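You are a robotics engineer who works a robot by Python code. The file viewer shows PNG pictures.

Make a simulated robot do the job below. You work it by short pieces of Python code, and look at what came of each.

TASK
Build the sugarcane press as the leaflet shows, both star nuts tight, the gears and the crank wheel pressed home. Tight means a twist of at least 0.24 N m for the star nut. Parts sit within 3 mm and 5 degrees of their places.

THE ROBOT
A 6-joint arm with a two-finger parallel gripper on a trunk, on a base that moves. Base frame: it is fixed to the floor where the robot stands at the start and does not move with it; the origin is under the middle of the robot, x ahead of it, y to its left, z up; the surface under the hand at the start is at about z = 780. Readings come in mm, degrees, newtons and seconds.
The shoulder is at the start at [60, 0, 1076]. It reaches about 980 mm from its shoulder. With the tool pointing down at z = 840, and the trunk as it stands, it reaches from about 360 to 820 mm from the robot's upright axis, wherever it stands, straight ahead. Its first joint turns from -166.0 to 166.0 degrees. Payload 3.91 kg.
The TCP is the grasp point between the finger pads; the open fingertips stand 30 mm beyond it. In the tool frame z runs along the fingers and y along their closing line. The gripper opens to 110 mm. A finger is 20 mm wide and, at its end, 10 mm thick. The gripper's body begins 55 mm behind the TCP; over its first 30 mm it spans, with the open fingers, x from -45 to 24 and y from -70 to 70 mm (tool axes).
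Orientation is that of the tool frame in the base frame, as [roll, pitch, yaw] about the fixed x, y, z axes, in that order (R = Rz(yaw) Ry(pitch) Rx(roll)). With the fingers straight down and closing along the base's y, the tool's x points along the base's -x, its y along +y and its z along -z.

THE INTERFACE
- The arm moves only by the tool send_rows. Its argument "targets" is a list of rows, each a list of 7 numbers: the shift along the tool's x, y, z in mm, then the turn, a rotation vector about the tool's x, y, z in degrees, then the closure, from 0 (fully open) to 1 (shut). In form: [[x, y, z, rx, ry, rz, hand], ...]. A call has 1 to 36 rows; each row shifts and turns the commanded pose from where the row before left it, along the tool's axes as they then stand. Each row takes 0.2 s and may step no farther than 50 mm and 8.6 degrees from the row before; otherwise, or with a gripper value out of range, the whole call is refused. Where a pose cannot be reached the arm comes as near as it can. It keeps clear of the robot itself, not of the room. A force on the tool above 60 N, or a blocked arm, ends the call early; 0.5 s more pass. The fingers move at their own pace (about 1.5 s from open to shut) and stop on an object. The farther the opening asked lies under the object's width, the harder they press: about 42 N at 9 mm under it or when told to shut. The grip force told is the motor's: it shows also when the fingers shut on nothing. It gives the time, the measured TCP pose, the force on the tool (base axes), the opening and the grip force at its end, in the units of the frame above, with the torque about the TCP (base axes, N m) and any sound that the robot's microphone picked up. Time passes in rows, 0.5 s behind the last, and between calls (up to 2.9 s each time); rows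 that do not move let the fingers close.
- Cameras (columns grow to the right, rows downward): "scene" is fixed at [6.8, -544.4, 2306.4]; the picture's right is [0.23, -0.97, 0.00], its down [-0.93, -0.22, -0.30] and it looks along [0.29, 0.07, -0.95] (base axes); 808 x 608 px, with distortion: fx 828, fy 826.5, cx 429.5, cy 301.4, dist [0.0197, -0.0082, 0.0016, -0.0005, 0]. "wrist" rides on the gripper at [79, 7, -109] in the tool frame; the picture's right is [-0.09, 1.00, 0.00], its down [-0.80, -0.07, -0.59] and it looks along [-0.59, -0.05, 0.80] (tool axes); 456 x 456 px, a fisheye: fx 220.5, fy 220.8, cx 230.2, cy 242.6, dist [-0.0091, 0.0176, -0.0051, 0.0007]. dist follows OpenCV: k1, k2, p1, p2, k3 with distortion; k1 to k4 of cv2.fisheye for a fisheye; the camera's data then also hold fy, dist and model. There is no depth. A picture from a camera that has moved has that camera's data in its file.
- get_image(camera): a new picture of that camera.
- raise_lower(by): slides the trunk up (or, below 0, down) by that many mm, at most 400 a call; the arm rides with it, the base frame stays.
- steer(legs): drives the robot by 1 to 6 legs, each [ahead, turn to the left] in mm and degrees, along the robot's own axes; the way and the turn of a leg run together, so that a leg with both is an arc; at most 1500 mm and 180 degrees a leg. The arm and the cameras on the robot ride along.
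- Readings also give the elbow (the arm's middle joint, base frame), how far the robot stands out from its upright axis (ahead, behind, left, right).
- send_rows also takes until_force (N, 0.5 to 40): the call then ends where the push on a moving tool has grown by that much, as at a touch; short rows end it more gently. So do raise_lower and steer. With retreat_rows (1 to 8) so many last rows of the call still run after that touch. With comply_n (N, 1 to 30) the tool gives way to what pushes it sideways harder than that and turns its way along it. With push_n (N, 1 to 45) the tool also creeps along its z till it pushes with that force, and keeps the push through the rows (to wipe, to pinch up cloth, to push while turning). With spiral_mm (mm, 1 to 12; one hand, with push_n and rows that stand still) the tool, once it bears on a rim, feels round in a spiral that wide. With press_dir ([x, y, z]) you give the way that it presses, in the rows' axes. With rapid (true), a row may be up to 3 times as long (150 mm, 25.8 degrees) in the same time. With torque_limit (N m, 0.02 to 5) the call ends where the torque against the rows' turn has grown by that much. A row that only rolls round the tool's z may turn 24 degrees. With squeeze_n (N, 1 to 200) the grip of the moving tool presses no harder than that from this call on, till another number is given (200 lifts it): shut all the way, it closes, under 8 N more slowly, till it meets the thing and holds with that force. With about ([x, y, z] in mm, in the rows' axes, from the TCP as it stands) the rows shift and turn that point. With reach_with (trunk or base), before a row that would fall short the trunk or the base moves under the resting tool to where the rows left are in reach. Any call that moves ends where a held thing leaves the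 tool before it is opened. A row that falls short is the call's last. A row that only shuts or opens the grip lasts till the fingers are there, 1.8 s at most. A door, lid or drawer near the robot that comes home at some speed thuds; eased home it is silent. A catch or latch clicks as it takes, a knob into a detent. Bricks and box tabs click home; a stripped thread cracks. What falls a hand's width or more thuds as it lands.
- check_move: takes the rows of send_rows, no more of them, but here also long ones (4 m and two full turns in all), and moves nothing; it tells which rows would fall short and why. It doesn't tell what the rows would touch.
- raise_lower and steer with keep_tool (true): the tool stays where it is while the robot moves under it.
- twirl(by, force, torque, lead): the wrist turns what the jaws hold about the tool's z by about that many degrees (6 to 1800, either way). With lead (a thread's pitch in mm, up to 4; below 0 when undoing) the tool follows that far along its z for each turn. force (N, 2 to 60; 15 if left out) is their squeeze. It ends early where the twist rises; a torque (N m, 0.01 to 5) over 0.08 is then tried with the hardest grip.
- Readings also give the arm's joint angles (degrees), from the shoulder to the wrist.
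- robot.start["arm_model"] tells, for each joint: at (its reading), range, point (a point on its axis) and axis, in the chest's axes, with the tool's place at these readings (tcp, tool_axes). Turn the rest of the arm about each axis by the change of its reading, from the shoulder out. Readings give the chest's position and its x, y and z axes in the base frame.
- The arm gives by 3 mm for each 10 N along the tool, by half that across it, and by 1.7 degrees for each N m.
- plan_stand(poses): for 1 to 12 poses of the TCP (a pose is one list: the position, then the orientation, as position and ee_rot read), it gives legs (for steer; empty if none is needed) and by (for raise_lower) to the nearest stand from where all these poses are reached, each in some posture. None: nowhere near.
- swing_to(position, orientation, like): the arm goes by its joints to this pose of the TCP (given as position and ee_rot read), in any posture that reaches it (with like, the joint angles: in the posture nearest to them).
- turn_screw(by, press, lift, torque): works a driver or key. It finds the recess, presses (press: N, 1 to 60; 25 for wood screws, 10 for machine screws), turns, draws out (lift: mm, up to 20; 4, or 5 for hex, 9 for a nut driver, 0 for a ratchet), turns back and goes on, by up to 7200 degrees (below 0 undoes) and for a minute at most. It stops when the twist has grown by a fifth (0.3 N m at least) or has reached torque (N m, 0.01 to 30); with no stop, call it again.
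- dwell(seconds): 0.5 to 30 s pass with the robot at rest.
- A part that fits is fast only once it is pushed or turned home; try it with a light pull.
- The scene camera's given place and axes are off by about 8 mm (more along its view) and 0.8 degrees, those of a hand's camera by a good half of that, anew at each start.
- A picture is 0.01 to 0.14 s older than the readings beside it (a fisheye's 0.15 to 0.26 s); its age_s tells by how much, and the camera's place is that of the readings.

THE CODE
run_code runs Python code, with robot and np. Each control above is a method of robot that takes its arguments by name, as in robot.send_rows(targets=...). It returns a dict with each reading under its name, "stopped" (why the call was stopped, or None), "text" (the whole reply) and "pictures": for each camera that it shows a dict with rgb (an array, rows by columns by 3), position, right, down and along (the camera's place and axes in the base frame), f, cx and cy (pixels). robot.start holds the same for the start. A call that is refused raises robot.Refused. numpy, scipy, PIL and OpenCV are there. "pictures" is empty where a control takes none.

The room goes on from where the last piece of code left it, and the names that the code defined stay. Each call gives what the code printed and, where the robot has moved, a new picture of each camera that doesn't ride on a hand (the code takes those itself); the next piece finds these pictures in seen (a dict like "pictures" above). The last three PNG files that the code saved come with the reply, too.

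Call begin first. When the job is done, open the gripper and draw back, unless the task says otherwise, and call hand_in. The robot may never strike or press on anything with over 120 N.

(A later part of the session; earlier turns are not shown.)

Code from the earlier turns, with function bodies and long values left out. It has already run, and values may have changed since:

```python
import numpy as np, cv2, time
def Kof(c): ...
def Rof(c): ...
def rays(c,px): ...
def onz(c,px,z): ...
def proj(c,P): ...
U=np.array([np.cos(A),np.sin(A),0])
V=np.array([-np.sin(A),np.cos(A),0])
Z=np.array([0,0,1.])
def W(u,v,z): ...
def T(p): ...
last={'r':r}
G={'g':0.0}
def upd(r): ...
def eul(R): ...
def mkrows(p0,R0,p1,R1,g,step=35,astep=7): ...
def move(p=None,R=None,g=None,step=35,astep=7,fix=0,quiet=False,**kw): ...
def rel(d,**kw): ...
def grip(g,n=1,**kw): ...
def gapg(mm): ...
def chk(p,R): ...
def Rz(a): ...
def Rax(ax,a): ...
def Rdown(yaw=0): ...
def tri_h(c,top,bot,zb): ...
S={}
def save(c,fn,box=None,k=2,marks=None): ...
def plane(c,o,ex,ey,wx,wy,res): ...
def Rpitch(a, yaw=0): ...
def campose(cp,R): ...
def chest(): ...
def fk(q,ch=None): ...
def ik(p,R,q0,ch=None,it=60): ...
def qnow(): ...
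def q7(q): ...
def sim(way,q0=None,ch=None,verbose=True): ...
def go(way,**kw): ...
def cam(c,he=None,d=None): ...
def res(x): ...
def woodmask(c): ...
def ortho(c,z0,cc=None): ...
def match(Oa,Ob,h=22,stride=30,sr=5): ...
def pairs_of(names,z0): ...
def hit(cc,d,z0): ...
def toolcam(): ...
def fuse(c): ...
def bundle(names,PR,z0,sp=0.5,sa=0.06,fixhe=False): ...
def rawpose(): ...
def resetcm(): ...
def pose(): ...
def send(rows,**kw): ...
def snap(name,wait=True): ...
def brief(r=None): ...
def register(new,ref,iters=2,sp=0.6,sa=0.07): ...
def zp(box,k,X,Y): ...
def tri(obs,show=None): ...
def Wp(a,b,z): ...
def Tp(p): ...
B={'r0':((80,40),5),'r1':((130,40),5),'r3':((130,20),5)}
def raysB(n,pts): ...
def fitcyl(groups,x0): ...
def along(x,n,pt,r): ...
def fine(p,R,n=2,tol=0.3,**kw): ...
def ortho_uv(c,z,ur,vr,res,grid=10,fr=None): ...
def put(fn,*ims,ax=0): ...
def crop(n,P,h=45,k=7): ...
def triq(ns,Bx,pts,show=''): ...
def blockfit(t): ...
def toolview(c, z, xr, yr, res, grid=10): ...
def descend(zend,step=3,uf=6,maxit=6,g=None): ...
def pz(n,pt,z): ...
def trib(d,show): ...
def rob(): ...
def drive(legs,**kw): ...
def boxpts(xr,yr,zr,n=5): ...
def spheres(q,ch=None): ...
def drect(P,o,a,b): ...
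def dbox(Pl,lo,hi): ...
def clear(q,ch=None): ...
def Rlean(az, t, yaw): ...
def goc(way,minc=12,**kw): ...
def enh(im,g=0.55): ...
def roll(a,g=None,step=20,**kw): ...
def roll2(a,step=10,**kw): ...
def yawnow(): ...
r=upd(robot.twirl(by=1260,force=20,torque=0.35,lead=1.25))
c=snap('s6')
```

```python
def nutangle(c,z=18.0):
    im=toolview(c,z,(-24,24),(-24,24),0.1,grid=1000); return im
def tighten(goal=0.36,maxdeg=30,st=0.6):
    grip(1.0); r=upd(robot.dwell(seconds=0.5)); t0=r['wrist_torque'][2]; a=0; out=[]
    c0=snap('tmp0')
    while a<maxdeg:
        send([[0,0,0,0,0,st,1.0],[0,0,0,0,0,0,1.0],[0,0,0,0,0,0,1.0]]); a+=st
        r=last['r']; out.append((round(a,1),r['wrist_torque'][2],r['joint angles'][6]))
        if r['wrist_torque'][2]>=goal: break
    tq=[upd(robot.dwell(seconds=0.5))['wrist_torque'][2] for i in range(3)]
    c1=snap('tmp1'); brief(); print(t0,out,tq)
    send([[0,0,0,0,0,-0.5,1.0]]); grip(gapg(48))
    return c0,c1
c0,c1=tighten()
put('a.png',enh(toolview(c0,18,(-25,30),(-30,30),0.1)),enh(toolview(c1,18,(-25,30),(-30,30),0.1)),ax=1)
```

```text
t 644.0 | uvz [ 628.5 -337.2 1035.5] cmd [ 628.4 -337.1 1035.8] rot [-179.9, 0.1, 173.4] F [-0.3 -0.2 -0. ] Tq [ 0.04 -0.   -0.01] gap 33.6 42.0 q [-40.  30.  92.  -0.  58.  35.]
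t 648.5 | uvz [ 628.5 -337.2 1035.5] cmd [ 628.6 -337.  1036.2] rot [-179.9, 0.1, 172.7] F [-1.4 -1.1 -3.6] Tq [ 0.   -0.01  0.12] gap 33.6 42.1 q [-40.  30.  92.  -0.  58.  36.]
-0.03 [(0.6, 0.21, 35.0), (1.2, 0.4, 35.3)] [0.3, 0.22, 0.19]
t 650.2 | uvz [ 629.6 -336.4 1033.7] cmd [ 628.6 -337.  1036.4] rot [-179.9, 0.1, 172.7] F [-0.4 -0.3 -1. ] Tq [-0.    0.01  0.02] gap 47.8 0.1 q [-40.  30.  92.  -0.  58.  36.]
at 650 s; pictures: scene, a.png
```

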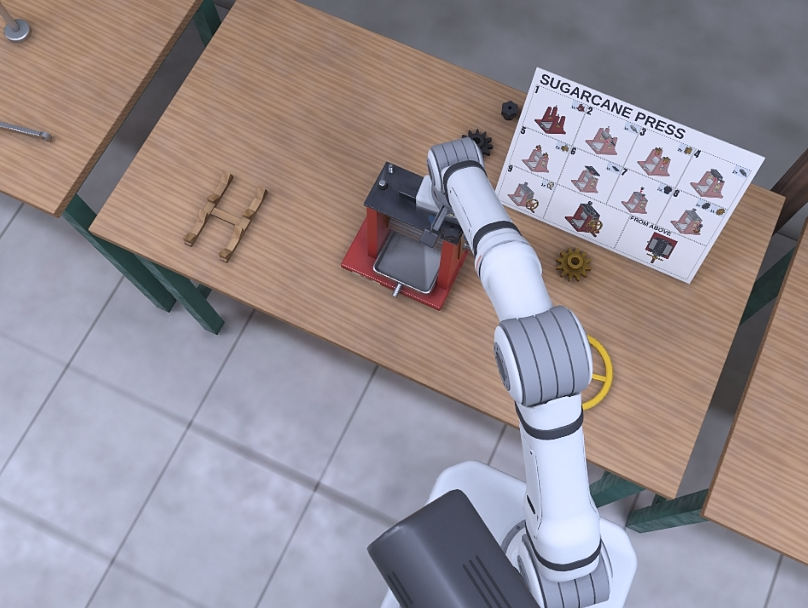

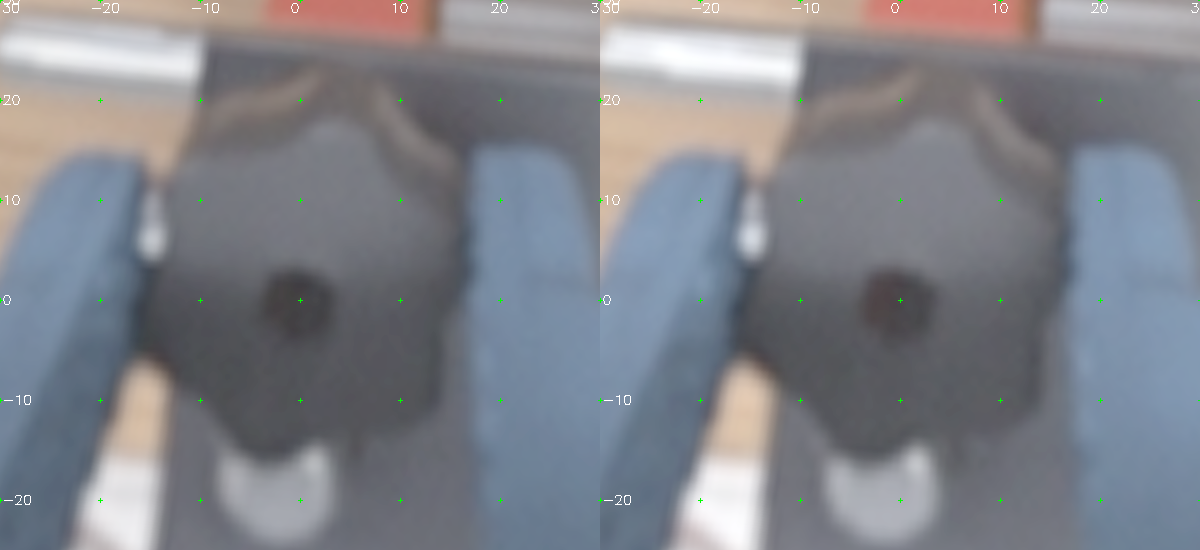

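```python
def nutang(c,ctr):
    # angle of the six lobes in the table frame, from the picture on the plane of the nut's top
    cc=cam(c); best=None
    th=np.radians(np.arange(0,360,3)); 
    for du in np.arange(-2,2.1,0.5):
        for dv in np.arange(-2,2.1,0.5):
            P=ctr+W(du,dv,0); g=cv2.GaussianBlur(c['rgb'].astype(np.float32).mean(2),(0,0),0.5)
            px=proj(cc,P+3*(np.cos(th)[:,None]*U+np.sin(th)[:,None]*V)*0.8).astype(np.float32)
            s=cv2.remap(g,px[None,:,0],px[None,:,1],cv2.INTER_LINEAR).mean()
            if best is None or s<best[0]: best=(s,P)
    return best[1]
def sustain(goal=0.36,n=14):
    grip(1.0); out=[]
    for i in range(n):
        t=last['r']['wrist_torque'][2]
        st=float(np.clip((goal+0.05-t)*3.0,0.1,0.8))
        send([[0,0,0,0,0,st,1.0],[0,0,0,0,0,0,1.0]]); r=last['r']; out.append((r['wrist_torque'][2],r['joint angles'][6]))
        if '\nsound' in r['text']: print(r['text'])
    print(out); brief()
    send([[0,0,0,0,0,-0.5,1.0]]); grip(gapg(48))
c0=snap('s7'); sustain(); c1=snap('s8')
put('a.png',*[enh(ortho_uv(c,1019,(603,653),(-362,-312),0.08)) for c in (c0,c1)],ax=1)
```

```text
t 651.6 | uvz [ 628.2 -336.8 1036.6] cmd [ 628.6 -337.  1036.4] rot [180.0, 0.1, 172.7] F [-0.3  0.2  0.7] Tq [ 0.04 -0.03  0.  ] gap 33.4 41.8 q [-40.  30.  92.  -0.  58.  36.]
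[(0.21, 35.8), (0.52, 36.0), (0.44, 36.3), (0.33, 36.5), (0.28, 36.6), (0.41, 36.9), (0.4, 37.1), (0.3, 37.3), (0.4, 37.7), (0.34, 37.9), (0.26, 38.0), (0.42, 38.3), (0.33, 38.5), (0.35, 38.9)]
t 659.2 | uvz [ 628.2 -336.8 1036.6] cmd [ 628.4 -336.9 1036.3] rot [180.0, 0.1, 169.3] F [ 0.5 -0.2  2.6] Tq [-0.07  0.05  0.35] gap 33.4 41.6 q [-40.  30.  92.  -0.  58.  39.]
t 661.5 | uvz [ 627.5 -336.6 1036.7] cmd [ 628.3 -336.9 1036.2] rot [180.0, 0.1, 169.2] F [-0.2 -0.1  0. ] Tq [ 0.01 -0.01  0.01] gap 47.6 0.1 q [-40.  30.  92.  -0.  58.  39.]
at 662 s; pictures: scene, a.png
```

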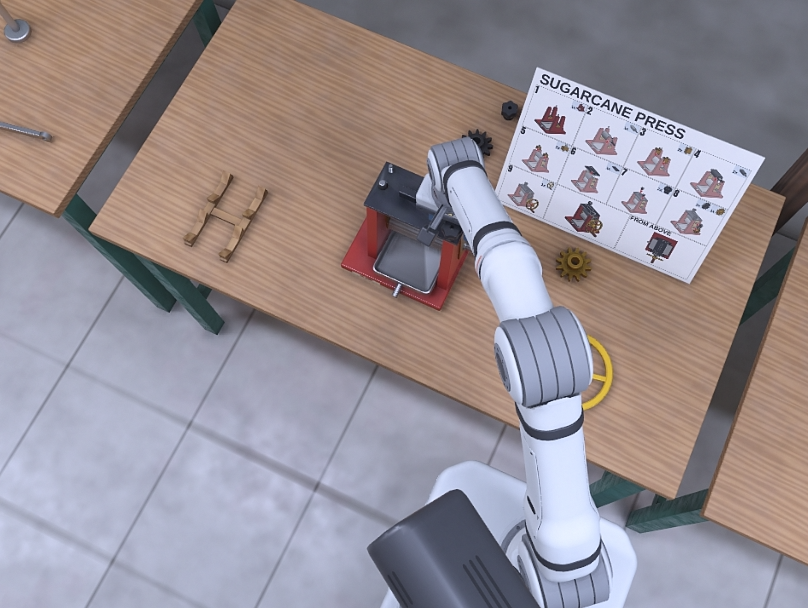

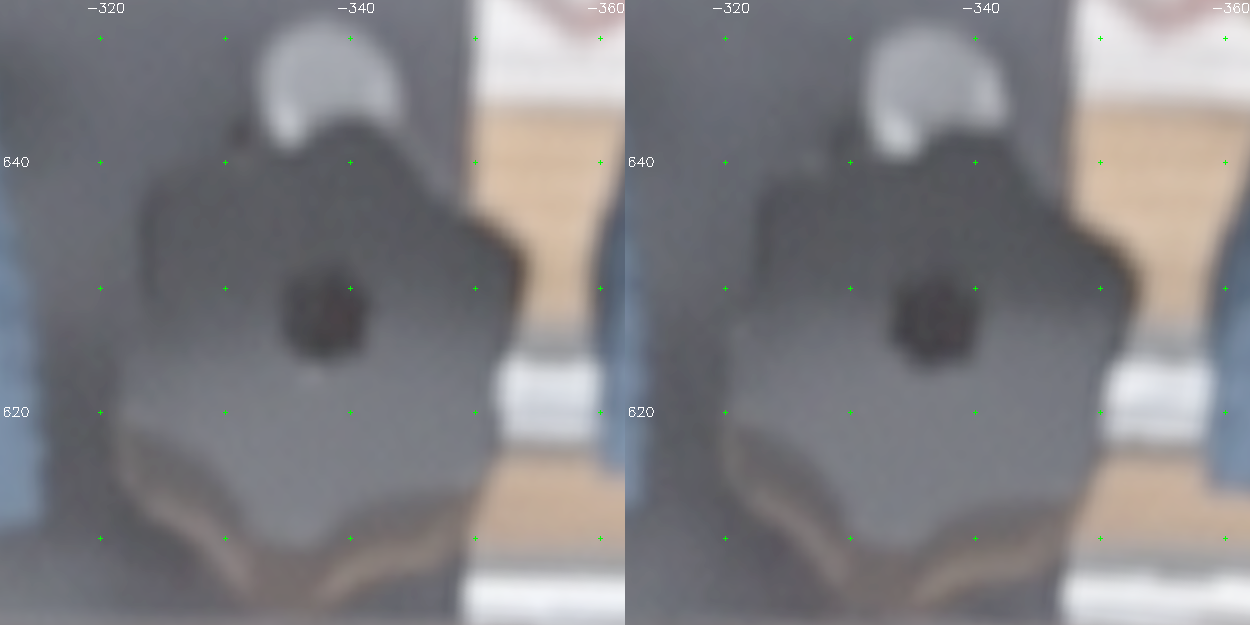

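```python
p,R=pose(); move(np.r_[p[:2],1110],R,step=12,until_force=6)
go([(W(570,-700,1150),Rdown(0))])
cp,cR=chest()
for uu,vv in ((200,-400),(200,-340),(170,-340)):
    ch2=(W(uu,vv,1076),Rz(-11.5))
    for az,t in ((120,20),(120,25),(135,25),(150,25),(100,20)):
        yaw=az-180
        R=Rlean(az,t,yaw); p=W(1002.8,-306.9,803)-R[:,2]*17
        q,e=ik(p,R,[-10,60,60,0,60,-yaw],ch2); print(uu,vv,az,t,yaw,q.round(0),round(e,1),clear(q,ch2))
```

```text
t 665.4 | uvz [ 629.6 -337.4 1108.1] cmd [ 628.6 -336.9 1109.7] rot [180.0, 0.1, 169.2] F [ 0.1 -0.3 -0.5] Tq [0.   0.   0.02] gap 47.6 0.0 q [-40.  26.  86.  -0.  68.  39.]
   !! off the command by [-5.01 -0.93  0.2 ]
t 668.0 | uvz [ 565.  -700.9 1150.2] cmd [ 566.4 -700.7 1150.1] rot [179.6, 0.1, 168.0] F [-0.7  1.1 -0.3] Tq [-0.04 -0.02  0.02] gap 47.6 0.1 q [  0.  -2. 117.   0.  65.   0.]
200 -400 120 20 -60 [-13.  70.  52. -24.  54.  86.] 0.0 {'leaf': 19, 'stove': 642, 'press': 89, 'table': 7}
200 -400 120 25 -60 [-14.  70.  54. -30.  53.  92.] 0.0 {'leaf': 25, 'stove': 652, 'press': 85, 'table': 7}
200 -400 135 25 -45 [-13.  66.  62. -32.  43.  80.] 0.0 {'leaf': 18, 'stove': 650, 'press': 86, 'table': 7}
200 -400 150 25 -30 [-12.  63.  68. -31.  33.  66.] 0.0 {'leaf': 10, 'stove': 638, 'press': 86, 'table': 7}
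200 -400 100 20 -80 [-13.  76.  39. -22.  68. 102.] 0.0 {'leaf': 36, 'stove': 640, 'press': 53, 'table': 7}
200 -340 120 20 -60 [ -8.  68.  56. -24.  50.  83.] 0.0 {'leaf': 19, 'stove': 658, 'press': 96, 'table': 7}
200 -340 120 25 -60 [ -9.  68.  58. -32.  49.  89.] 0.0 {'leaf': 25, 'stove': 664, 'press': 91, 'table': 7}
200 -340 135 25 -45 [ -8.  64.  66. -33.  39.  77.] 0.0 {'leaf': 18, 'stove': 650, 'press': 91, 'table': 7}
200 -340 150 25 -30 [ -7.  62.  71. -31.  30.  61.] 0.0 {'leaf': 10, 'stove': 638, 'press': 89, 'table': 7}
200 -340 100 20 -80 [ -8.  73.  45. -23.  63.  99.] 0.0 {'leaf': 36, 'stove': 669, 'press': 73, 'table': 7}
170 -340 120 20 -60 [ -8.  74.  43. -22.  57.  79.] 0.0 {'leaf': 19, 'stove': 658, 'press': 66, 'table': 7}
170 -340 120 25 -60 [ -9.  74.  46. -29.  55.  85.] 0.0 {'leaf': 25, 'stove': 664, 'press': 67, 'table': 7}
170 -340 135 25 -45 [ -8.  69.  55. -29.  44.  72.] 0.0 {'leaf': 18, 'stove': 650, 'press': 73, 'table': 7}
170 -340 150 25 -30 [ -7.  66.  62. -26.  34.  56.] 0.0 {'leaf': 10, 'stove': 638, 'press': 76, 'table': 7}
170 -340 100 20 -80 [ -8.  84.  22. -21.  74.  94.] 0.0 {'leaf': 36, 'stove': 668, 'press': -1, 'table': 7}
at 668 s; pictures: scene
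```

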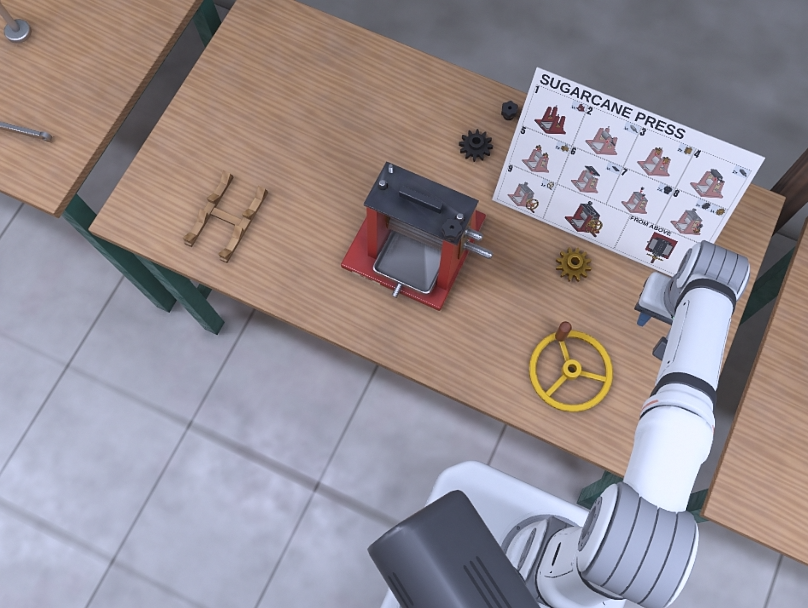

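```python
drive([[-75,0],[0,90],[315,0],[0,-90]])
p,h=rob()
drive([[0,-h],[200-p[0],0]])
```

```text
t 679.4 | uvz [ 487.4 -345.1 1150.7] cmd [ 487.4 -345.1 1150.7] rot [180.0, -0.1, 170.4] F [ 0.9 -0.2 -0.4] Tq [-0.02 -0.02  0.02] gap 47.6 0.1 q [ -0.  -2. 117.   0.  65.   0.]
robot u,v [  55. -362. 1076.] heading 2.3
robot u,v [  55. -362. 1076.] heading 2.3
t 681.8 | uvz [ 626.6 -368.8 1150.6] cmd [ 626.6 -368.8 1150.6] rot [179.9, 0.0, 167.8] F [-0.2  0.6  0.2] Tq [ 0.   -0.02  0.  ] gap 47.6 0.1 q [ -0.  -2. 117.   0.  65.   0.]
robot u,v [ 195. -365. 1077.] heading -0.7
at 682 s; pictures: scene
```

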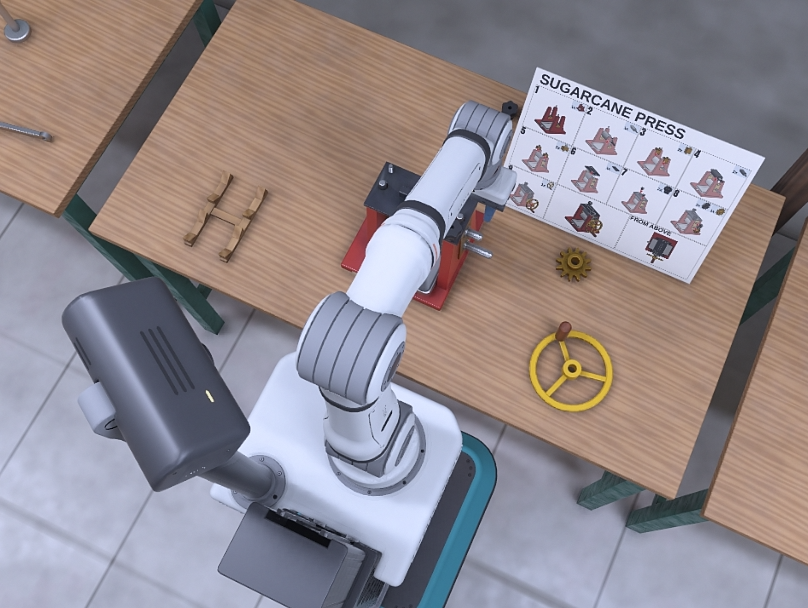

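```python
RN=Rlean(115,25,-65)
goc([(W(850,-200,1100),Rdown(-40)),(W(900,-215,900),Rdown(-65))],g=gapg(55)); c=snap('m0')
goc([(W(960,-262,880),RN)]); c=snap('m1'); save(c,'a.png',(100,20,360,280),5)
B['m1']=((100,20),5)
put('b.png',*[enh(ortho_uv(cam(S[n]),811,(970,1035),(-340,-275),0.12)) for n in ('m0','m1')],ax=1)
```

```text
clearance {'leaf': 82, 'stove': 598, 'press': 81, 'table': 90}
t 684.0 | uvz [ 849.9 -201.6 1101.3] cmd [ 849.9 -201.2 1101. ] rot [-179.8, 0.1, 128.5] F [-0.2 -0.4  0. ] Tq [-0.02 -0.05 -0.02] gap 54.8 0.1 q [-16.  34.  74.  -0.  72.  56.]
   !! off the command by [ 1.99  4.91 -2.1 ]
t 685.7 | uvz [ 902.  -210.1  897.9] cmd [ 901.2 -212.   898.7] rot [179.9, -0.2, 103.2] F [-0.1 -0.7 -0.3] Tq [-0.01 -0.03  0.03] gap 54.8 0.1 q [-14.  53.  72.   0.  55.  78.]
clearance {'leaf': 46, 'stove': 703, 'press': 96, 'table': 69}
t 687.5 | uvz [ 959.2 -261.3  882. ] cmd [ 959.6 -261.7  880.9] rot [179.8, 24.9, 103.5] F [ 0.9 -0.3 -0.1] Tq [ 0.01 -0.04  0.01] gap 54.8 0.0 q [-16.  60.  65. -30.  55.  98.]
at 688 s; pictures: scene, a.png, b.png
```

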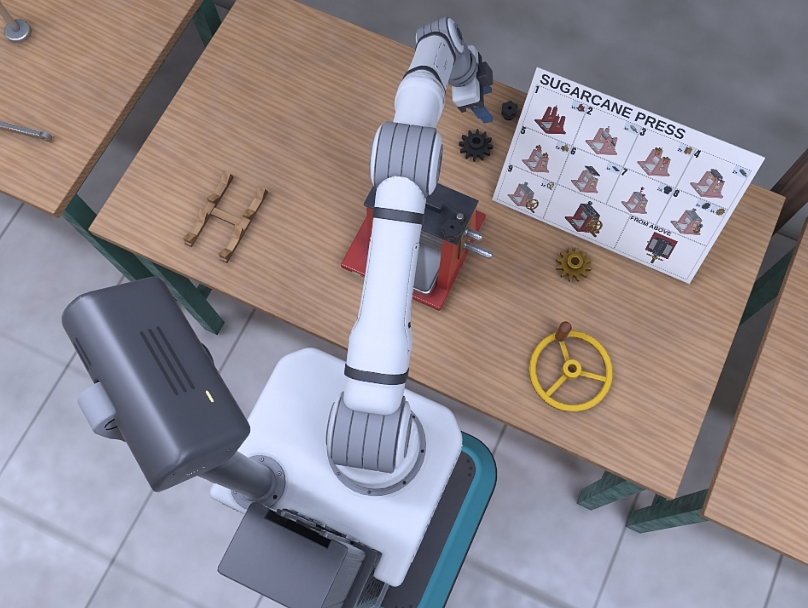

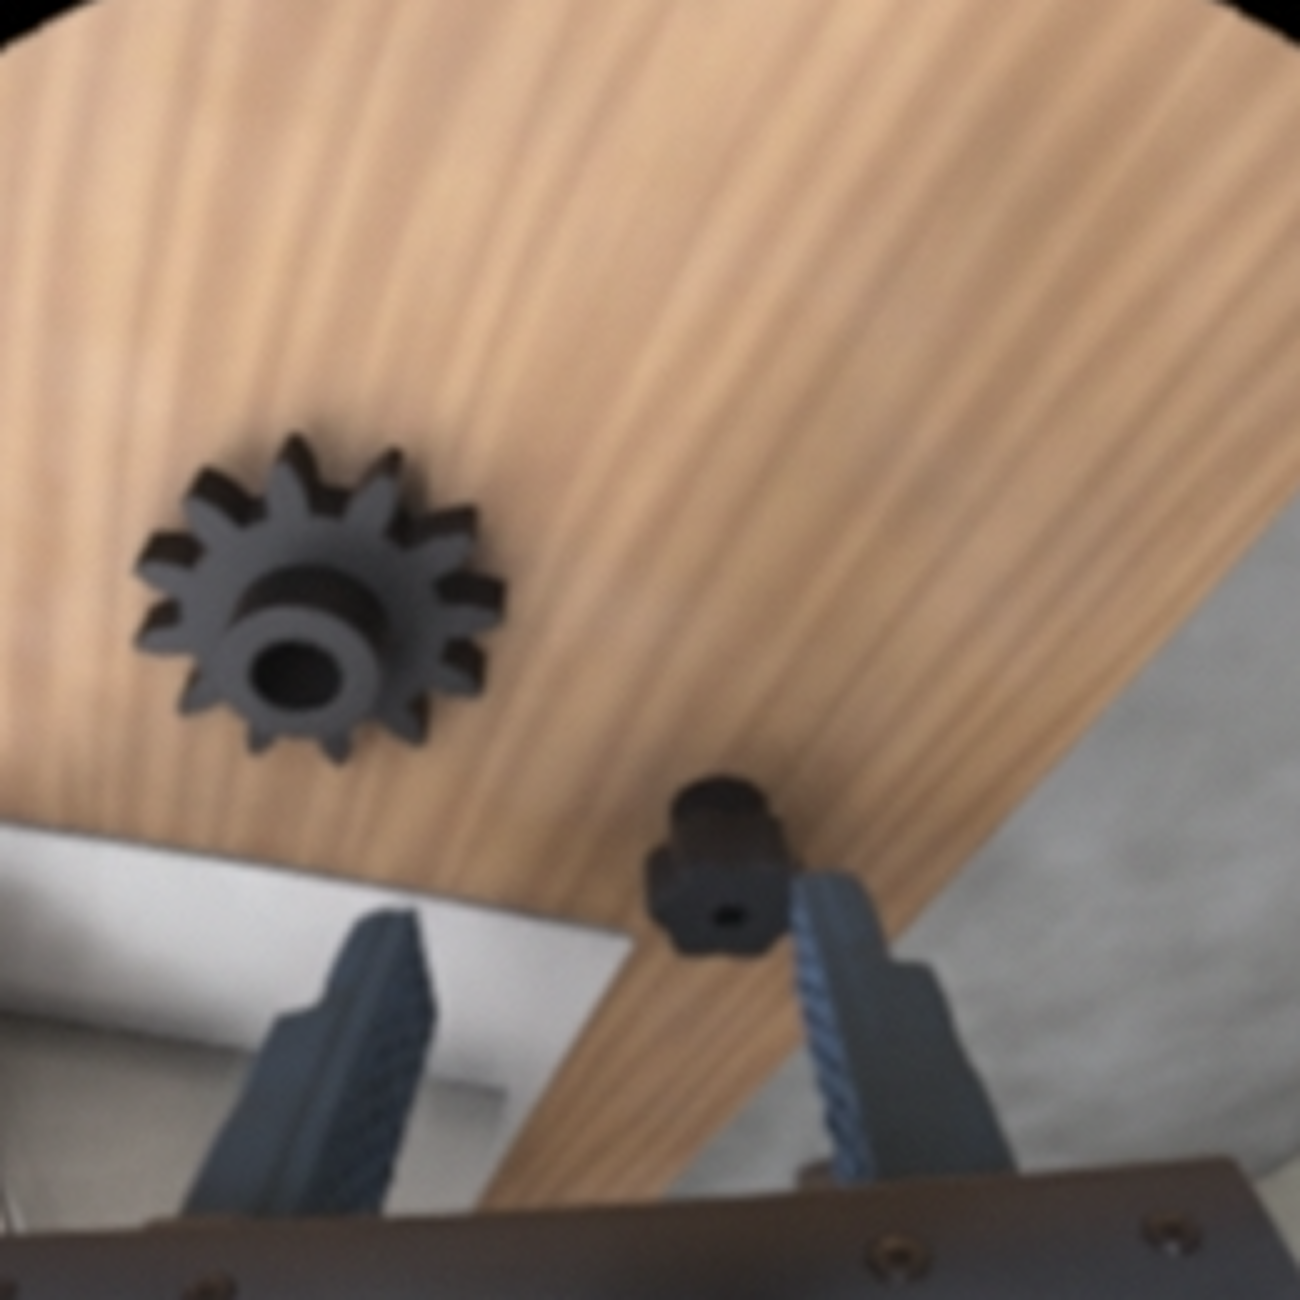

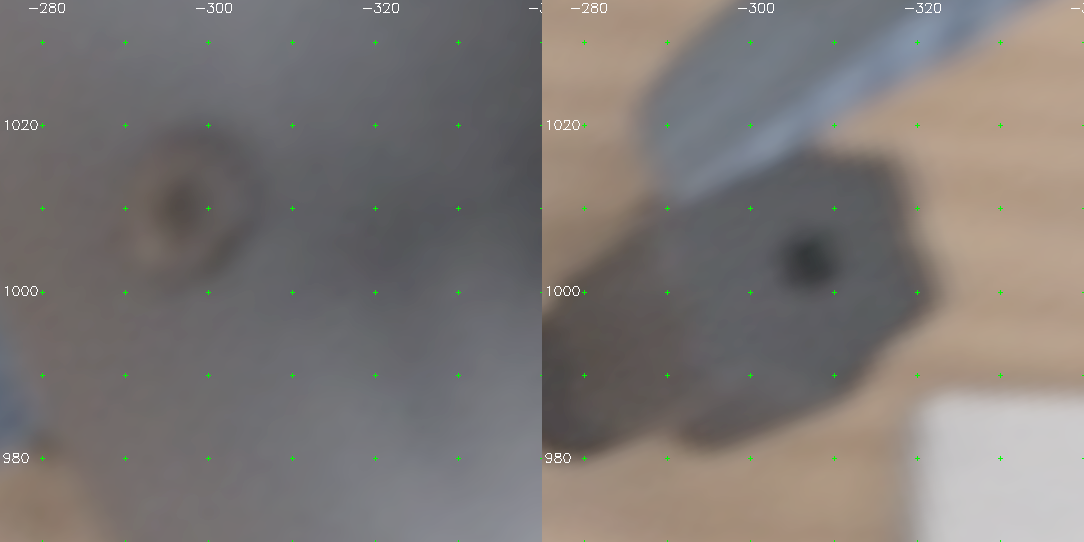

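```python
RN=Rlean(110,25,-70)
n0=W(1003.2,-306.8,0); pg=n0+Z*803.5-RN[:,2]*17
goc([(pg-RN[:,2]*45,RN)],step=15)
r=goc([(pg,RN)],step=5,until_force=4)
fine(pg,RN); snap('m2')
grip(1.0); pg,_=pose(); off=pg-n0
goc([(pg+W(-6,10,30),RN)],step=8); snap('m3'); brief()
put('a.png',*[cv2.resize(S[n]['rgb'][150:280,170:300],None,fx=5,fy=5,interpolation=cv2.INTER_CUBIC) for n in ('m2','m3')],ax=1)
```

```text
clearance {'leaf': 36, 'stove': 681, 'press': 106, 'table': 48}
t 689.3 | uvz [ 993.1 -283.   858.8] cmd [ 993.8 -282.5  859.4] rot [-179.6, 25.0, 98.9] F [-0.9 -0.7 -0.6] Tq [ 0.04  0.02 -0.01] gap 54.8 0.0 q [-14.  68.  50. -29.  62.  97.]
clearance {'leaf': 35, 'stove': 668, 'press': 78, 'table': 7}
t 691.7 | uvz [ 999.8 -299.1  816.9] cmd [1000.5 -299.8  818.3] rot [179.9, 25.0, 98.7] F [0.5 0.  0.2] Tq [ 0.01  0.01 -0.02] gap 54.8 0.1 q [-12.  73.  48. -29.  59.  97.]
t 692.2 | uvz [1000.4 -298.9  818.4] cmd [1000.7 -299.8  818.8] rot [179.9, 25.0, 98.7] F [ 0.9 -0.2  0.3] Tq [-0.02  0.03 -0.01] gap 54.8 0.1 q [-12.  73.  48. -29.  59.  97.]
t 693.8 | uvz [1000.4 -299.2  818.2] cmd [1000.7 -299.8  818.8] rot [179.9, 25.0, 98.7] F [-0.3  0.1  0.2] Tq [ 0.01 -0.03  0.02] gap 34.7 41.7 q [-12.  73.  48. -29.  59.  97.]
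clearance {'leaf': 32, 'stove': 672, 'press': 90, 'table': 22}
t 695.3 | uvz [ 996.5 -290.2  849.7] cmd [ 995.  -289.9  849. ] rot [-180.0, 25.0, 98.3] F [0.9 0.1 0.2] Tq [ 0.   -0.02  0.03] gap 34.7 41.8 q [-13.  69.  50. -29.  61.  97.]
t 695.8 | uvz [ 996.5 -289.9  849.7] cmd [ 995.  -289.9  849. ] rot [-180.0, 25.0, 98.4] F [-0.1 -0.2 -0.5] Tq [ 0.    0.   -0.05] gap 34.7 41.7 q [-13.  69.  50. -29.  61.  97.]
at 696 s; pictures: scene, a.png
```

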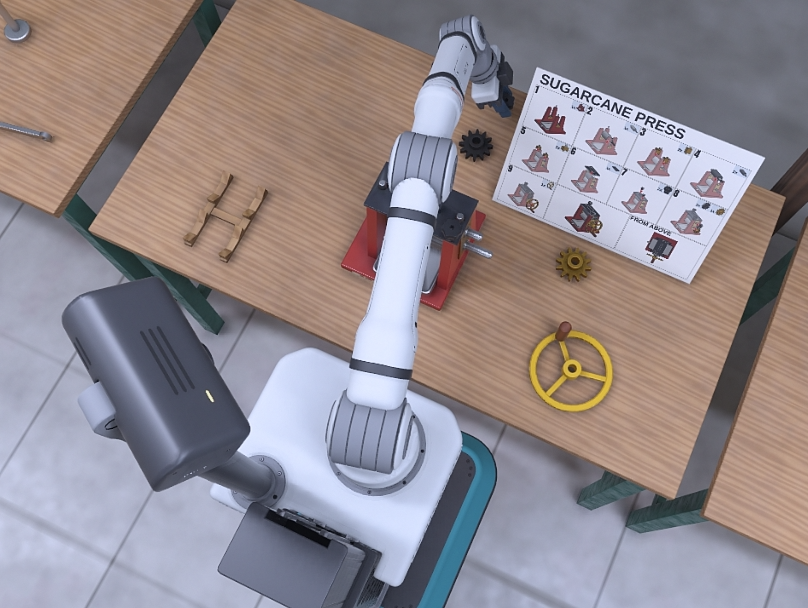

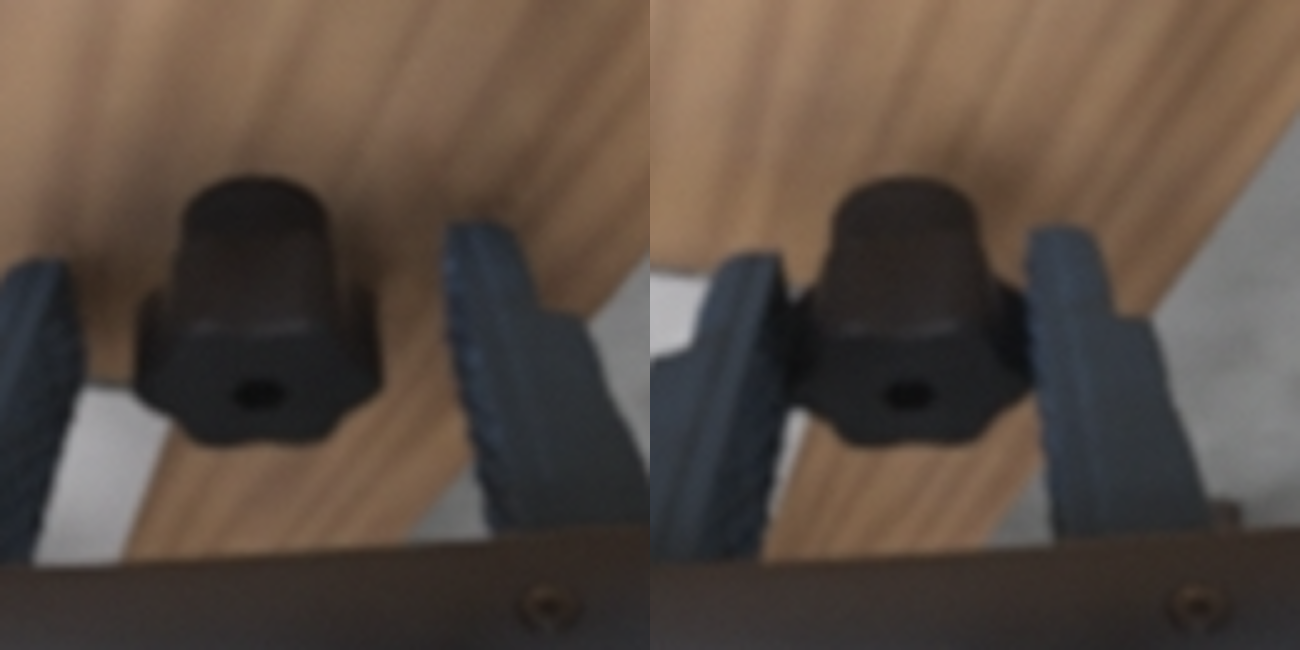

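```python
goc([(W(940,-180,860),RN),(W(880,-100,12)+off,RN)],step=25)
p,R=pose(); r=move(p-Z*17,R,step=1.5,until_force=3)
grip(gapg(55))
p,R=pose(); nc=T(p-off); print(nc)
move(p-R[:,2]*45,R,step=15)
Rn=Rdown(-40)
goc([(W(nc[0],nc[1],865),Rn)])
r=move(W(nc[0],nc[1],828),Rn,step=8,until_force=4); fine(W(nc[0],nc[1],828),Rn)
c=snap('m4')
put('a.png',enh(toolview(c,17.5,(-25,30),(-30,30),0.1)))
```

```text
clearance {'leaf': 42, 'stove': 685, 'press': 90, 'table': 19}
t 697.3 | uvz [ 941.3 -182.8  859.4] cmd [ 940.4 -180.9  859.8] rot [-180.0, 25.0, 98.4] F [ 0.  -0.2 -0.2] Tq [-0.03 -0.02 -0.04] gap 34.7 42.3 q [-22.  64.  59. -29.  61. 107.]
t 698.7 | uvz [877.6 -90.2 829.3] cmd [877.5 -92.  830.3] rot [-180.0, 25.2, 98.2] F [0.3 0.2 0.4] Tq [ 0.01 -0.04  0.  ] gap 34.7 42.2 q [-31.  65.  63. -29.  60. 117.]
t 701.5 | uvz [878.7 -93.5 817.1] cmd [877.8 -92.4 817.1] rot [179.8, 25.0, 98.2] F [0.3 0.2 1.3] Tq [-0.   -0.03 -0.01] gap 34.7 41.9 q [-31.  66.  63. -29.  60. 118.]
   >> stopped in row 11: the force on the tool changed by as much as was asked; the commanded pose now lies on the row's line, as far along as the tool got
t 702.0 | uvz [878.9 -93.5 816.7] cmd [877.8 -92.4 817.1] rot [179.9, 25.0, 98.2] F [-0.3  0.   0.2] Tq [-0.03  0.01  0.02] gap 54.7 0.1 q [-31.  66.  63. -29.  60. 118.]
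[880.36 -99.41  -1.7 ]
t 703.2 | uvz [870.8 -75.1 855.9] cmd [871.2 -74.6 856.8] rot [179.8, 25.0, 98.2] F [ 0.3 -0.4  0.1] Tq [0.   0.   0.01] gap 54.7 0.1 q [-33.  62.  63. -28.  63. 117.]
clearance {'leaf': 164, 'stove': 753, 'press': 84, 'table': 46}
t 704.8 | uvz [882.2 -99.4 866.8] cmd [881.  -99.4 865.8] rot [-179.9, 0.1, 128.5] F [-0.  -0.3  0.2] Tq [-0.01 -0.    0.  ] gap 54.7 0.0 q [-24.  58.  68.  -0.  54.  63.]
t 706.8 | uvz [ 881.3 -100.1  827. ] cmd [880.6 -99.6 827.7] rot [-179.8, 0.2, 128.5] F [-0.2  0.3  0.6] Tq [-0.    0.02 -0.01] gap 54.7 0.1 q [-24.  61.  68.  -0.  51.  63.]
t 707.2 | uvz [ 879.5 -100.   828.1] cmd [880.2 -99.5 828. ] rot [179.9, -0.3, 128.5] F [-1.1  0.4  0.2] Tq [0. 0. 0.] gap 54.7 0.1 q [-23.  61.  68.   0.  51.  62.]
at 708 s; pictures: scene, a.png
```

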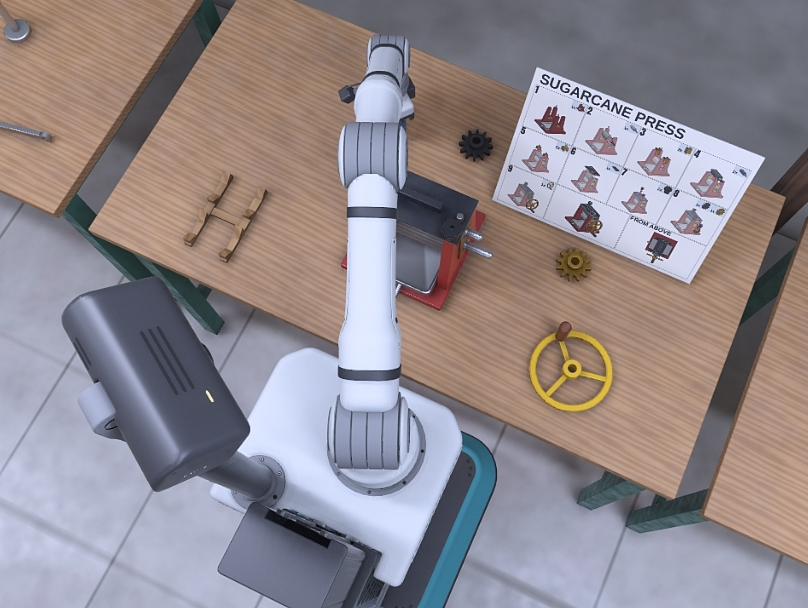

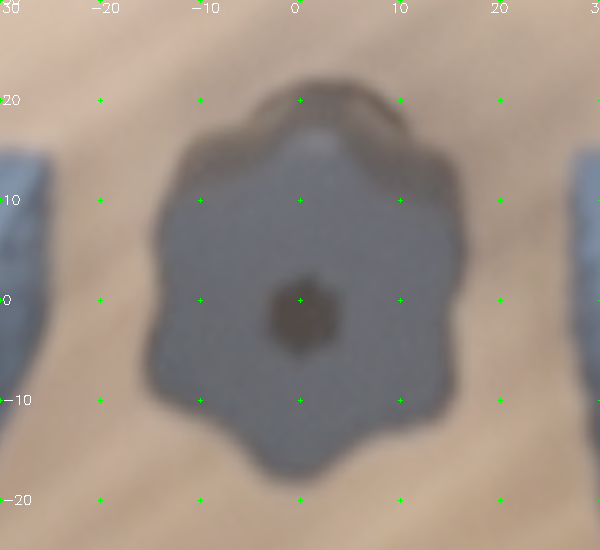

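```python
send([[-0.4,0.3,0,0,0,0,G['g']]])
grip(1.0); zg=pose()[0][2]; rel((0,0,30),step=10)
sL=Wp(33.4,73.8,0); print(T(sL))
goc([(W(850,-120,1080),Rdown(-20)),(sL+Z*1095,Rdown(2))],skip=('press',))
move(sL+Z*1082,Rdown(2),step=5); fine(sL+Z*1082,Rdown(2))
snap('s10'); roll(-90); snap('s11'); brief(); roll(-90); snap('s12'); brief()
put('a.png',*[enh(toolview(S[n],77,(-25,35),(-22,22),0.1),0.8) for n in ('s10','s11','s12')],ax=1)
put('b.png',*[enh(toolview(S[n],17.5,(-25,30),(-22,22),0.1)) for n in ('s12',)],ax=1)
```

```text
t 709.2 | uvz [ 880.7 -100.7  829.1] cmd [880.6 -99.8 828.3] rot [-180.0, -0.3, 128.5] F [0.  0.3 0.5] Tq [ 0.01 -0.06  0.  ] gap 34.7 42.0 q [-23.  61.  68.   0.  51.  62.]
t 710.2 | uvz [ 880.9 -102.1  858.6] cmd [ 880.6 -100.2  858.4] rot [179.8, -0.2, 128.5] F [ 0.6  0.  -0.3] Tq [ 0.02 -0.05  0.02] gap 34.7 41.5 q [-23.  58.  68.   0.  54.  63.]
[ 695.66 -189.83    0.  ]
clearance {'leaf': 162, 'stove': 753, 'press': 55, 'table': 64}
   !! off the command by [ 2.99 -3.21  0.9 ]
t 712.0 | uvz [ 853.  -123.2 1080.9] cmd [ 851.6 -121.7 1080.5] rot [-179.9, 0.1, 148.6] F [-0.6 -0.3 -0.4] Tq [-0.01  0.02  0.02] gap 34.7 41.5 q [-23.  39.  69.  -0.  72.  42.]
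t 713.5 | uvz [ 697.6 -188.1 1093.3] cmd [ 696.7 -188.9 1094.1] rot [179.8, -0.5, 170.9] F [ 0.3 -0.6 -0.5] Tq [-0.    0.01 -0.02] gap 34.7 41.8 q [-22.  15. 106.   0.  60.  20.]
t 714.5 | uvz [ 694.2 -188.8 1082.2] cmd [ 695.1 -189.5 1082.1] rot [179.8, 0.1, 170.3] F [ 0.3 -0.1 -0.6] Tq [-0.    0.05  0.02] gap 34.7 41.7 q [-22.  15. 107.   0.  58.  20.]
t 715.1 | uvz [ 694.3 -188.7 1082.3] cmd [ 695.4 -189.6 1082.1] rot [179.9, 0.1, 170.4] F [-0.2 -0.2  0.1] Tq [0.02 0.01 0.02] gap 34.7 42.1 q [-22.  15. 107.   0.  58.  20.]
t 717.6 | uvz [ 694.5 -188.7 1082.3] cmd [ 694.7 -189.1 1082.4] rot [180.0, -0.1, -99.8] F [-0.  -0.  -0.2] Tq [0.03 0.03 0.01] gap 34.7 42.4 q [-22.  15. 107.  -0.  58. -70.]
t 719.6 | uvz [ 696.2 -188.3 1084.1] cmd [ 695.7 -188.5 1083.7] rot [179.8, -0.1, -9.7] F [-0.  -0.  -0.6] Tq [-0.02 -0.01 -0.02] gap 34.7 42.0 q [ -22.   15.  107.   -0.   58. -160.]
at 720 s; pictures: scene, a.png, b.png
```

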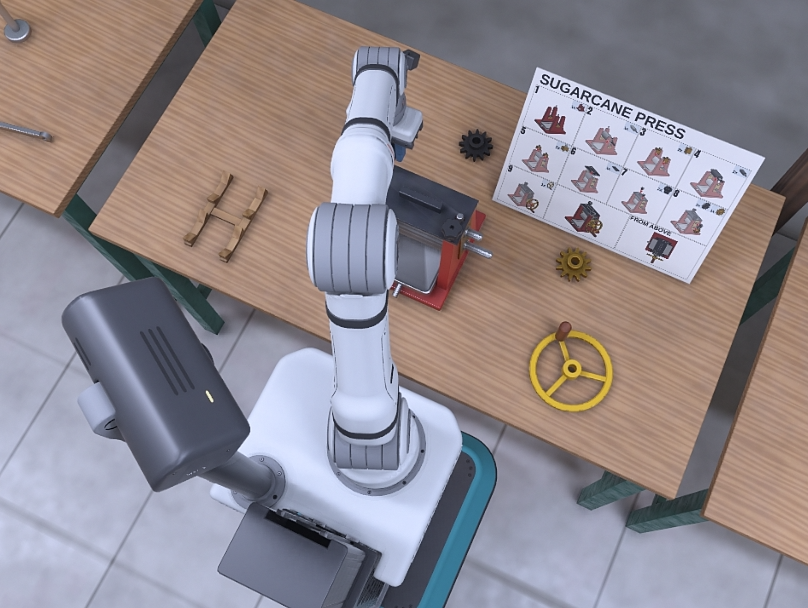

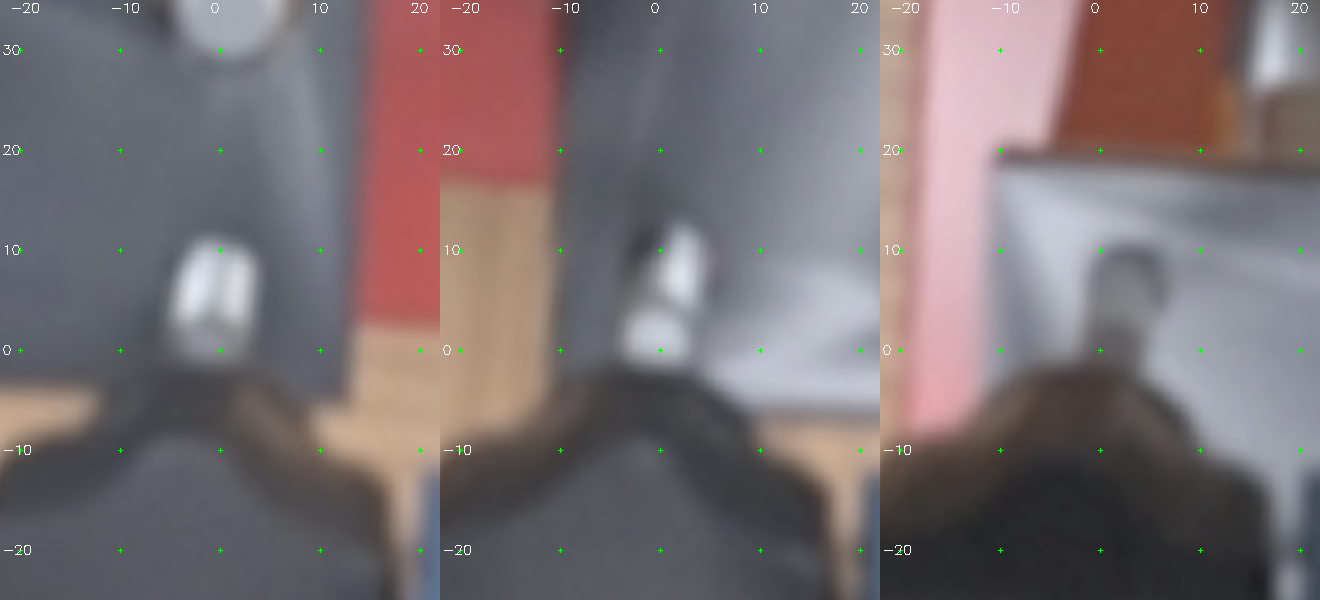

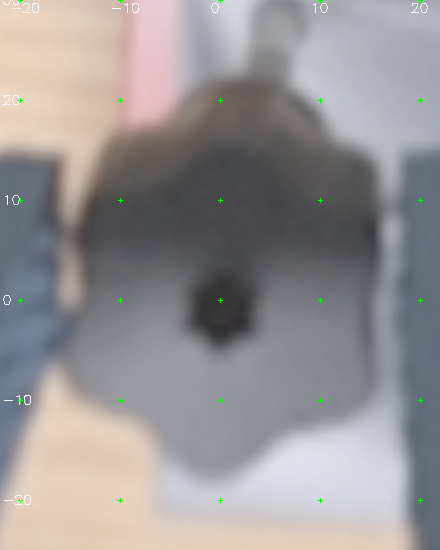

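```python
send([[-0.4,1.2,0,0,0,0,1.0]])
p,R=pose(); r=move(np.r_[p[:2],1058],R,step=4,until_force=3)
p,R=pose(); r=move(np.r_[p[:2],1038],R,step=1,until_force=3)
r=upd(robot.dwell(seconds=0.5)); brief()
if r['position'][2]<1050.5:
    r=send([[0,0,0,0,0,0,1.0]]*6,push_n=5); brief()
    for i in range(4):
        r=roll2(80,push_n=5,torque_limit=0.2); brief()
        if r['stopped']: break
```

```text
t 721.9 | uvz [ 694.9 -190.4 1058.2] cmd [ 695.2 -190.3 1058.1] rot [179.7, -0.1, -9.8] F [ 0.6 -0.7 -1. ] Tq [ 0.01  0.01 -0.01] gap 34.7 41.8 q [ -22.   17.  109.   -0.   54. -160.]
t 723.7 | uvz [ 694.8 -191.4 1054.4] cmd [ 695.1 -190.6 1054.4] rot [179.7, -0.1, -9.8] F [-0.1  0.8  1. ] Tq [-0.02 -0.01  0.  ] gap 34.7 41.8 q [ -22.   17.  110.   -0.   54. -160.]
   >> stopped in row 6: the force on the tool changed by as much as was asked; the commanded pose now lies on the row's line, as far along as the tool got
t 724.2 | uvz [ 694.8 -191.4 1054.4] cmd [ 695.1 -190.6 1054.4] rot [179.7, -0.1, -9.8] F [-0.2  0.1  0.9] Tq [ 0.04 -0.02  0.02] gap 34.7 42.7 q [ -22.   17.  110.   -0.   54. -160.]
at 724 s; pictures: scene
```

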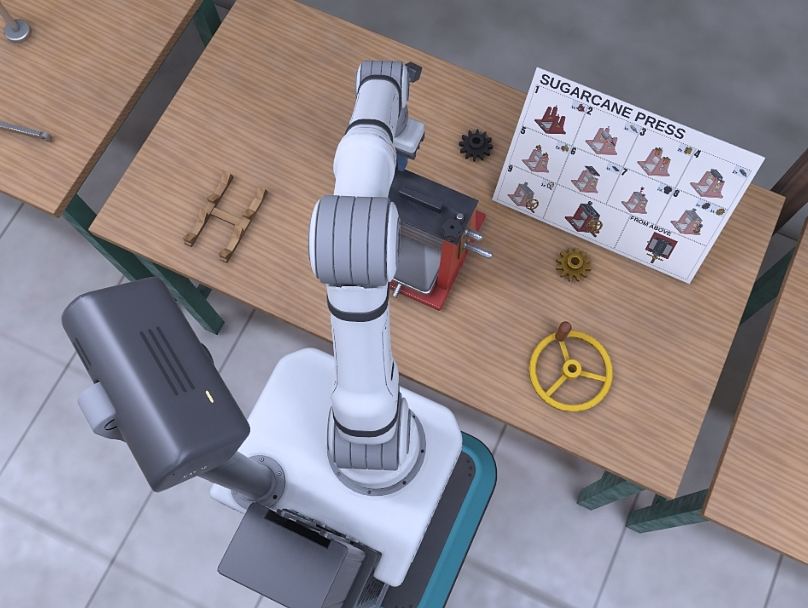

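```python
c=snap('s13')
put('a.png',enh(toolview(S['s12'],1083.7-987,(-20,40),(-30,40),0.1),0.8),enh(toolview(c,1054.4-987,(-20,40),(-30,40),0.1),0.8),ax=1)
```

```text
at 725 s; pictures: scene, a.png
```

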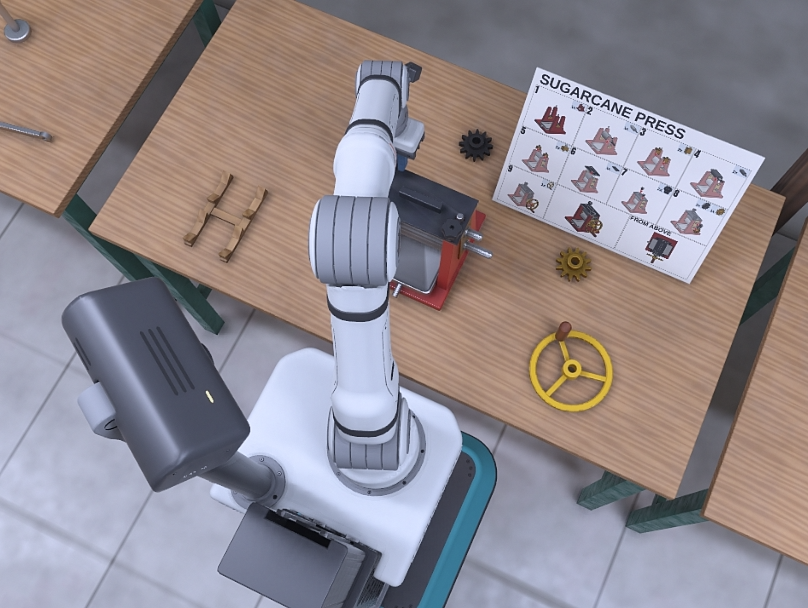

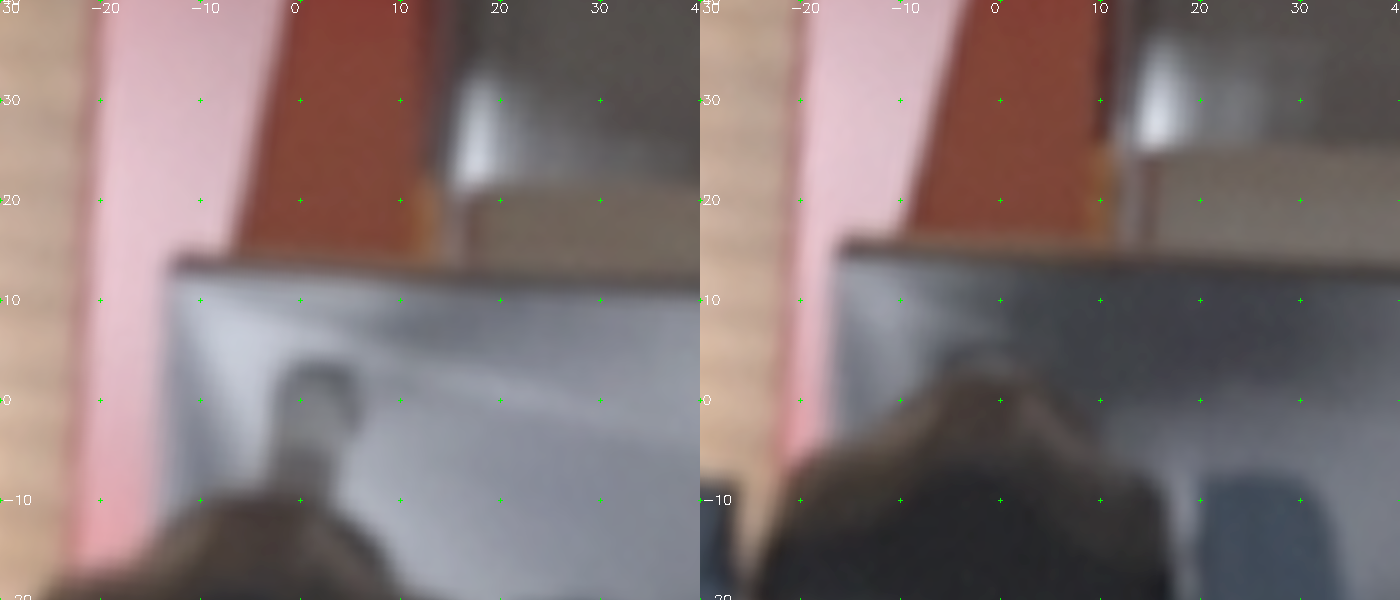

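```python
send([[0,0,-1.5,0,0,0,1.0],[1.0,-1.7,0,0,0,0,1.0]])
c=snap('s14'); brief()
p,R=pose(); r=move(np.r_[p[:2],1038],R,step=1,until_force=3)
r=upd(robot.dwell(seconds=0.5)); brief()
c2=snap('s15')
put('a.png',*[enh(toolview(k,k['tp'][2]-987,(-20,40),(-30,40),0.1),0.8) for k in (c,c2)],ax=1)
```

```text
t 726.0 | uvz [ 695.9 -189.9 1056. ] cmd [ 696.1 -189.  1055.9] rot [179.9, -0.1, -9.7] F [-0.5  0.  -0.6] Tq [-0.03 -0.01 -0.01] gap 34.7 42.1 q [ -22.   17.  109.   -0.   54. -160.]
t 727.6 | uvz [ 696.7 -189.3 1051.9] cmd [ 696.2 -189.1 1051.9] rot [179.8, -0.1, -9.7] F [ 0.5 -0.7  0.7] Tq [-0.   -0.03  0.01] gap 34.7 42.3 q [ -22.   17.  109.   -0.   54. -160.]
   >> stopped in row 5: the force on the tool changed by as much as was asked; the commanded pose now lies on the row's line, as far along as the tool got
t 728.1 | uvz [ 696.2 -189.2 1052.1] cmd [ 696.2 -189.1 1051.9] rot [179.7, -0.3, -9.7] F [ 1.6 -1.1  1.2] Tq [-0.09 -0.08 -0.01] gap 34.7 42.0 q [ -22.   17.  109.   -0.   53. -160.]
at 729 s; pictures: scene, a.png
```

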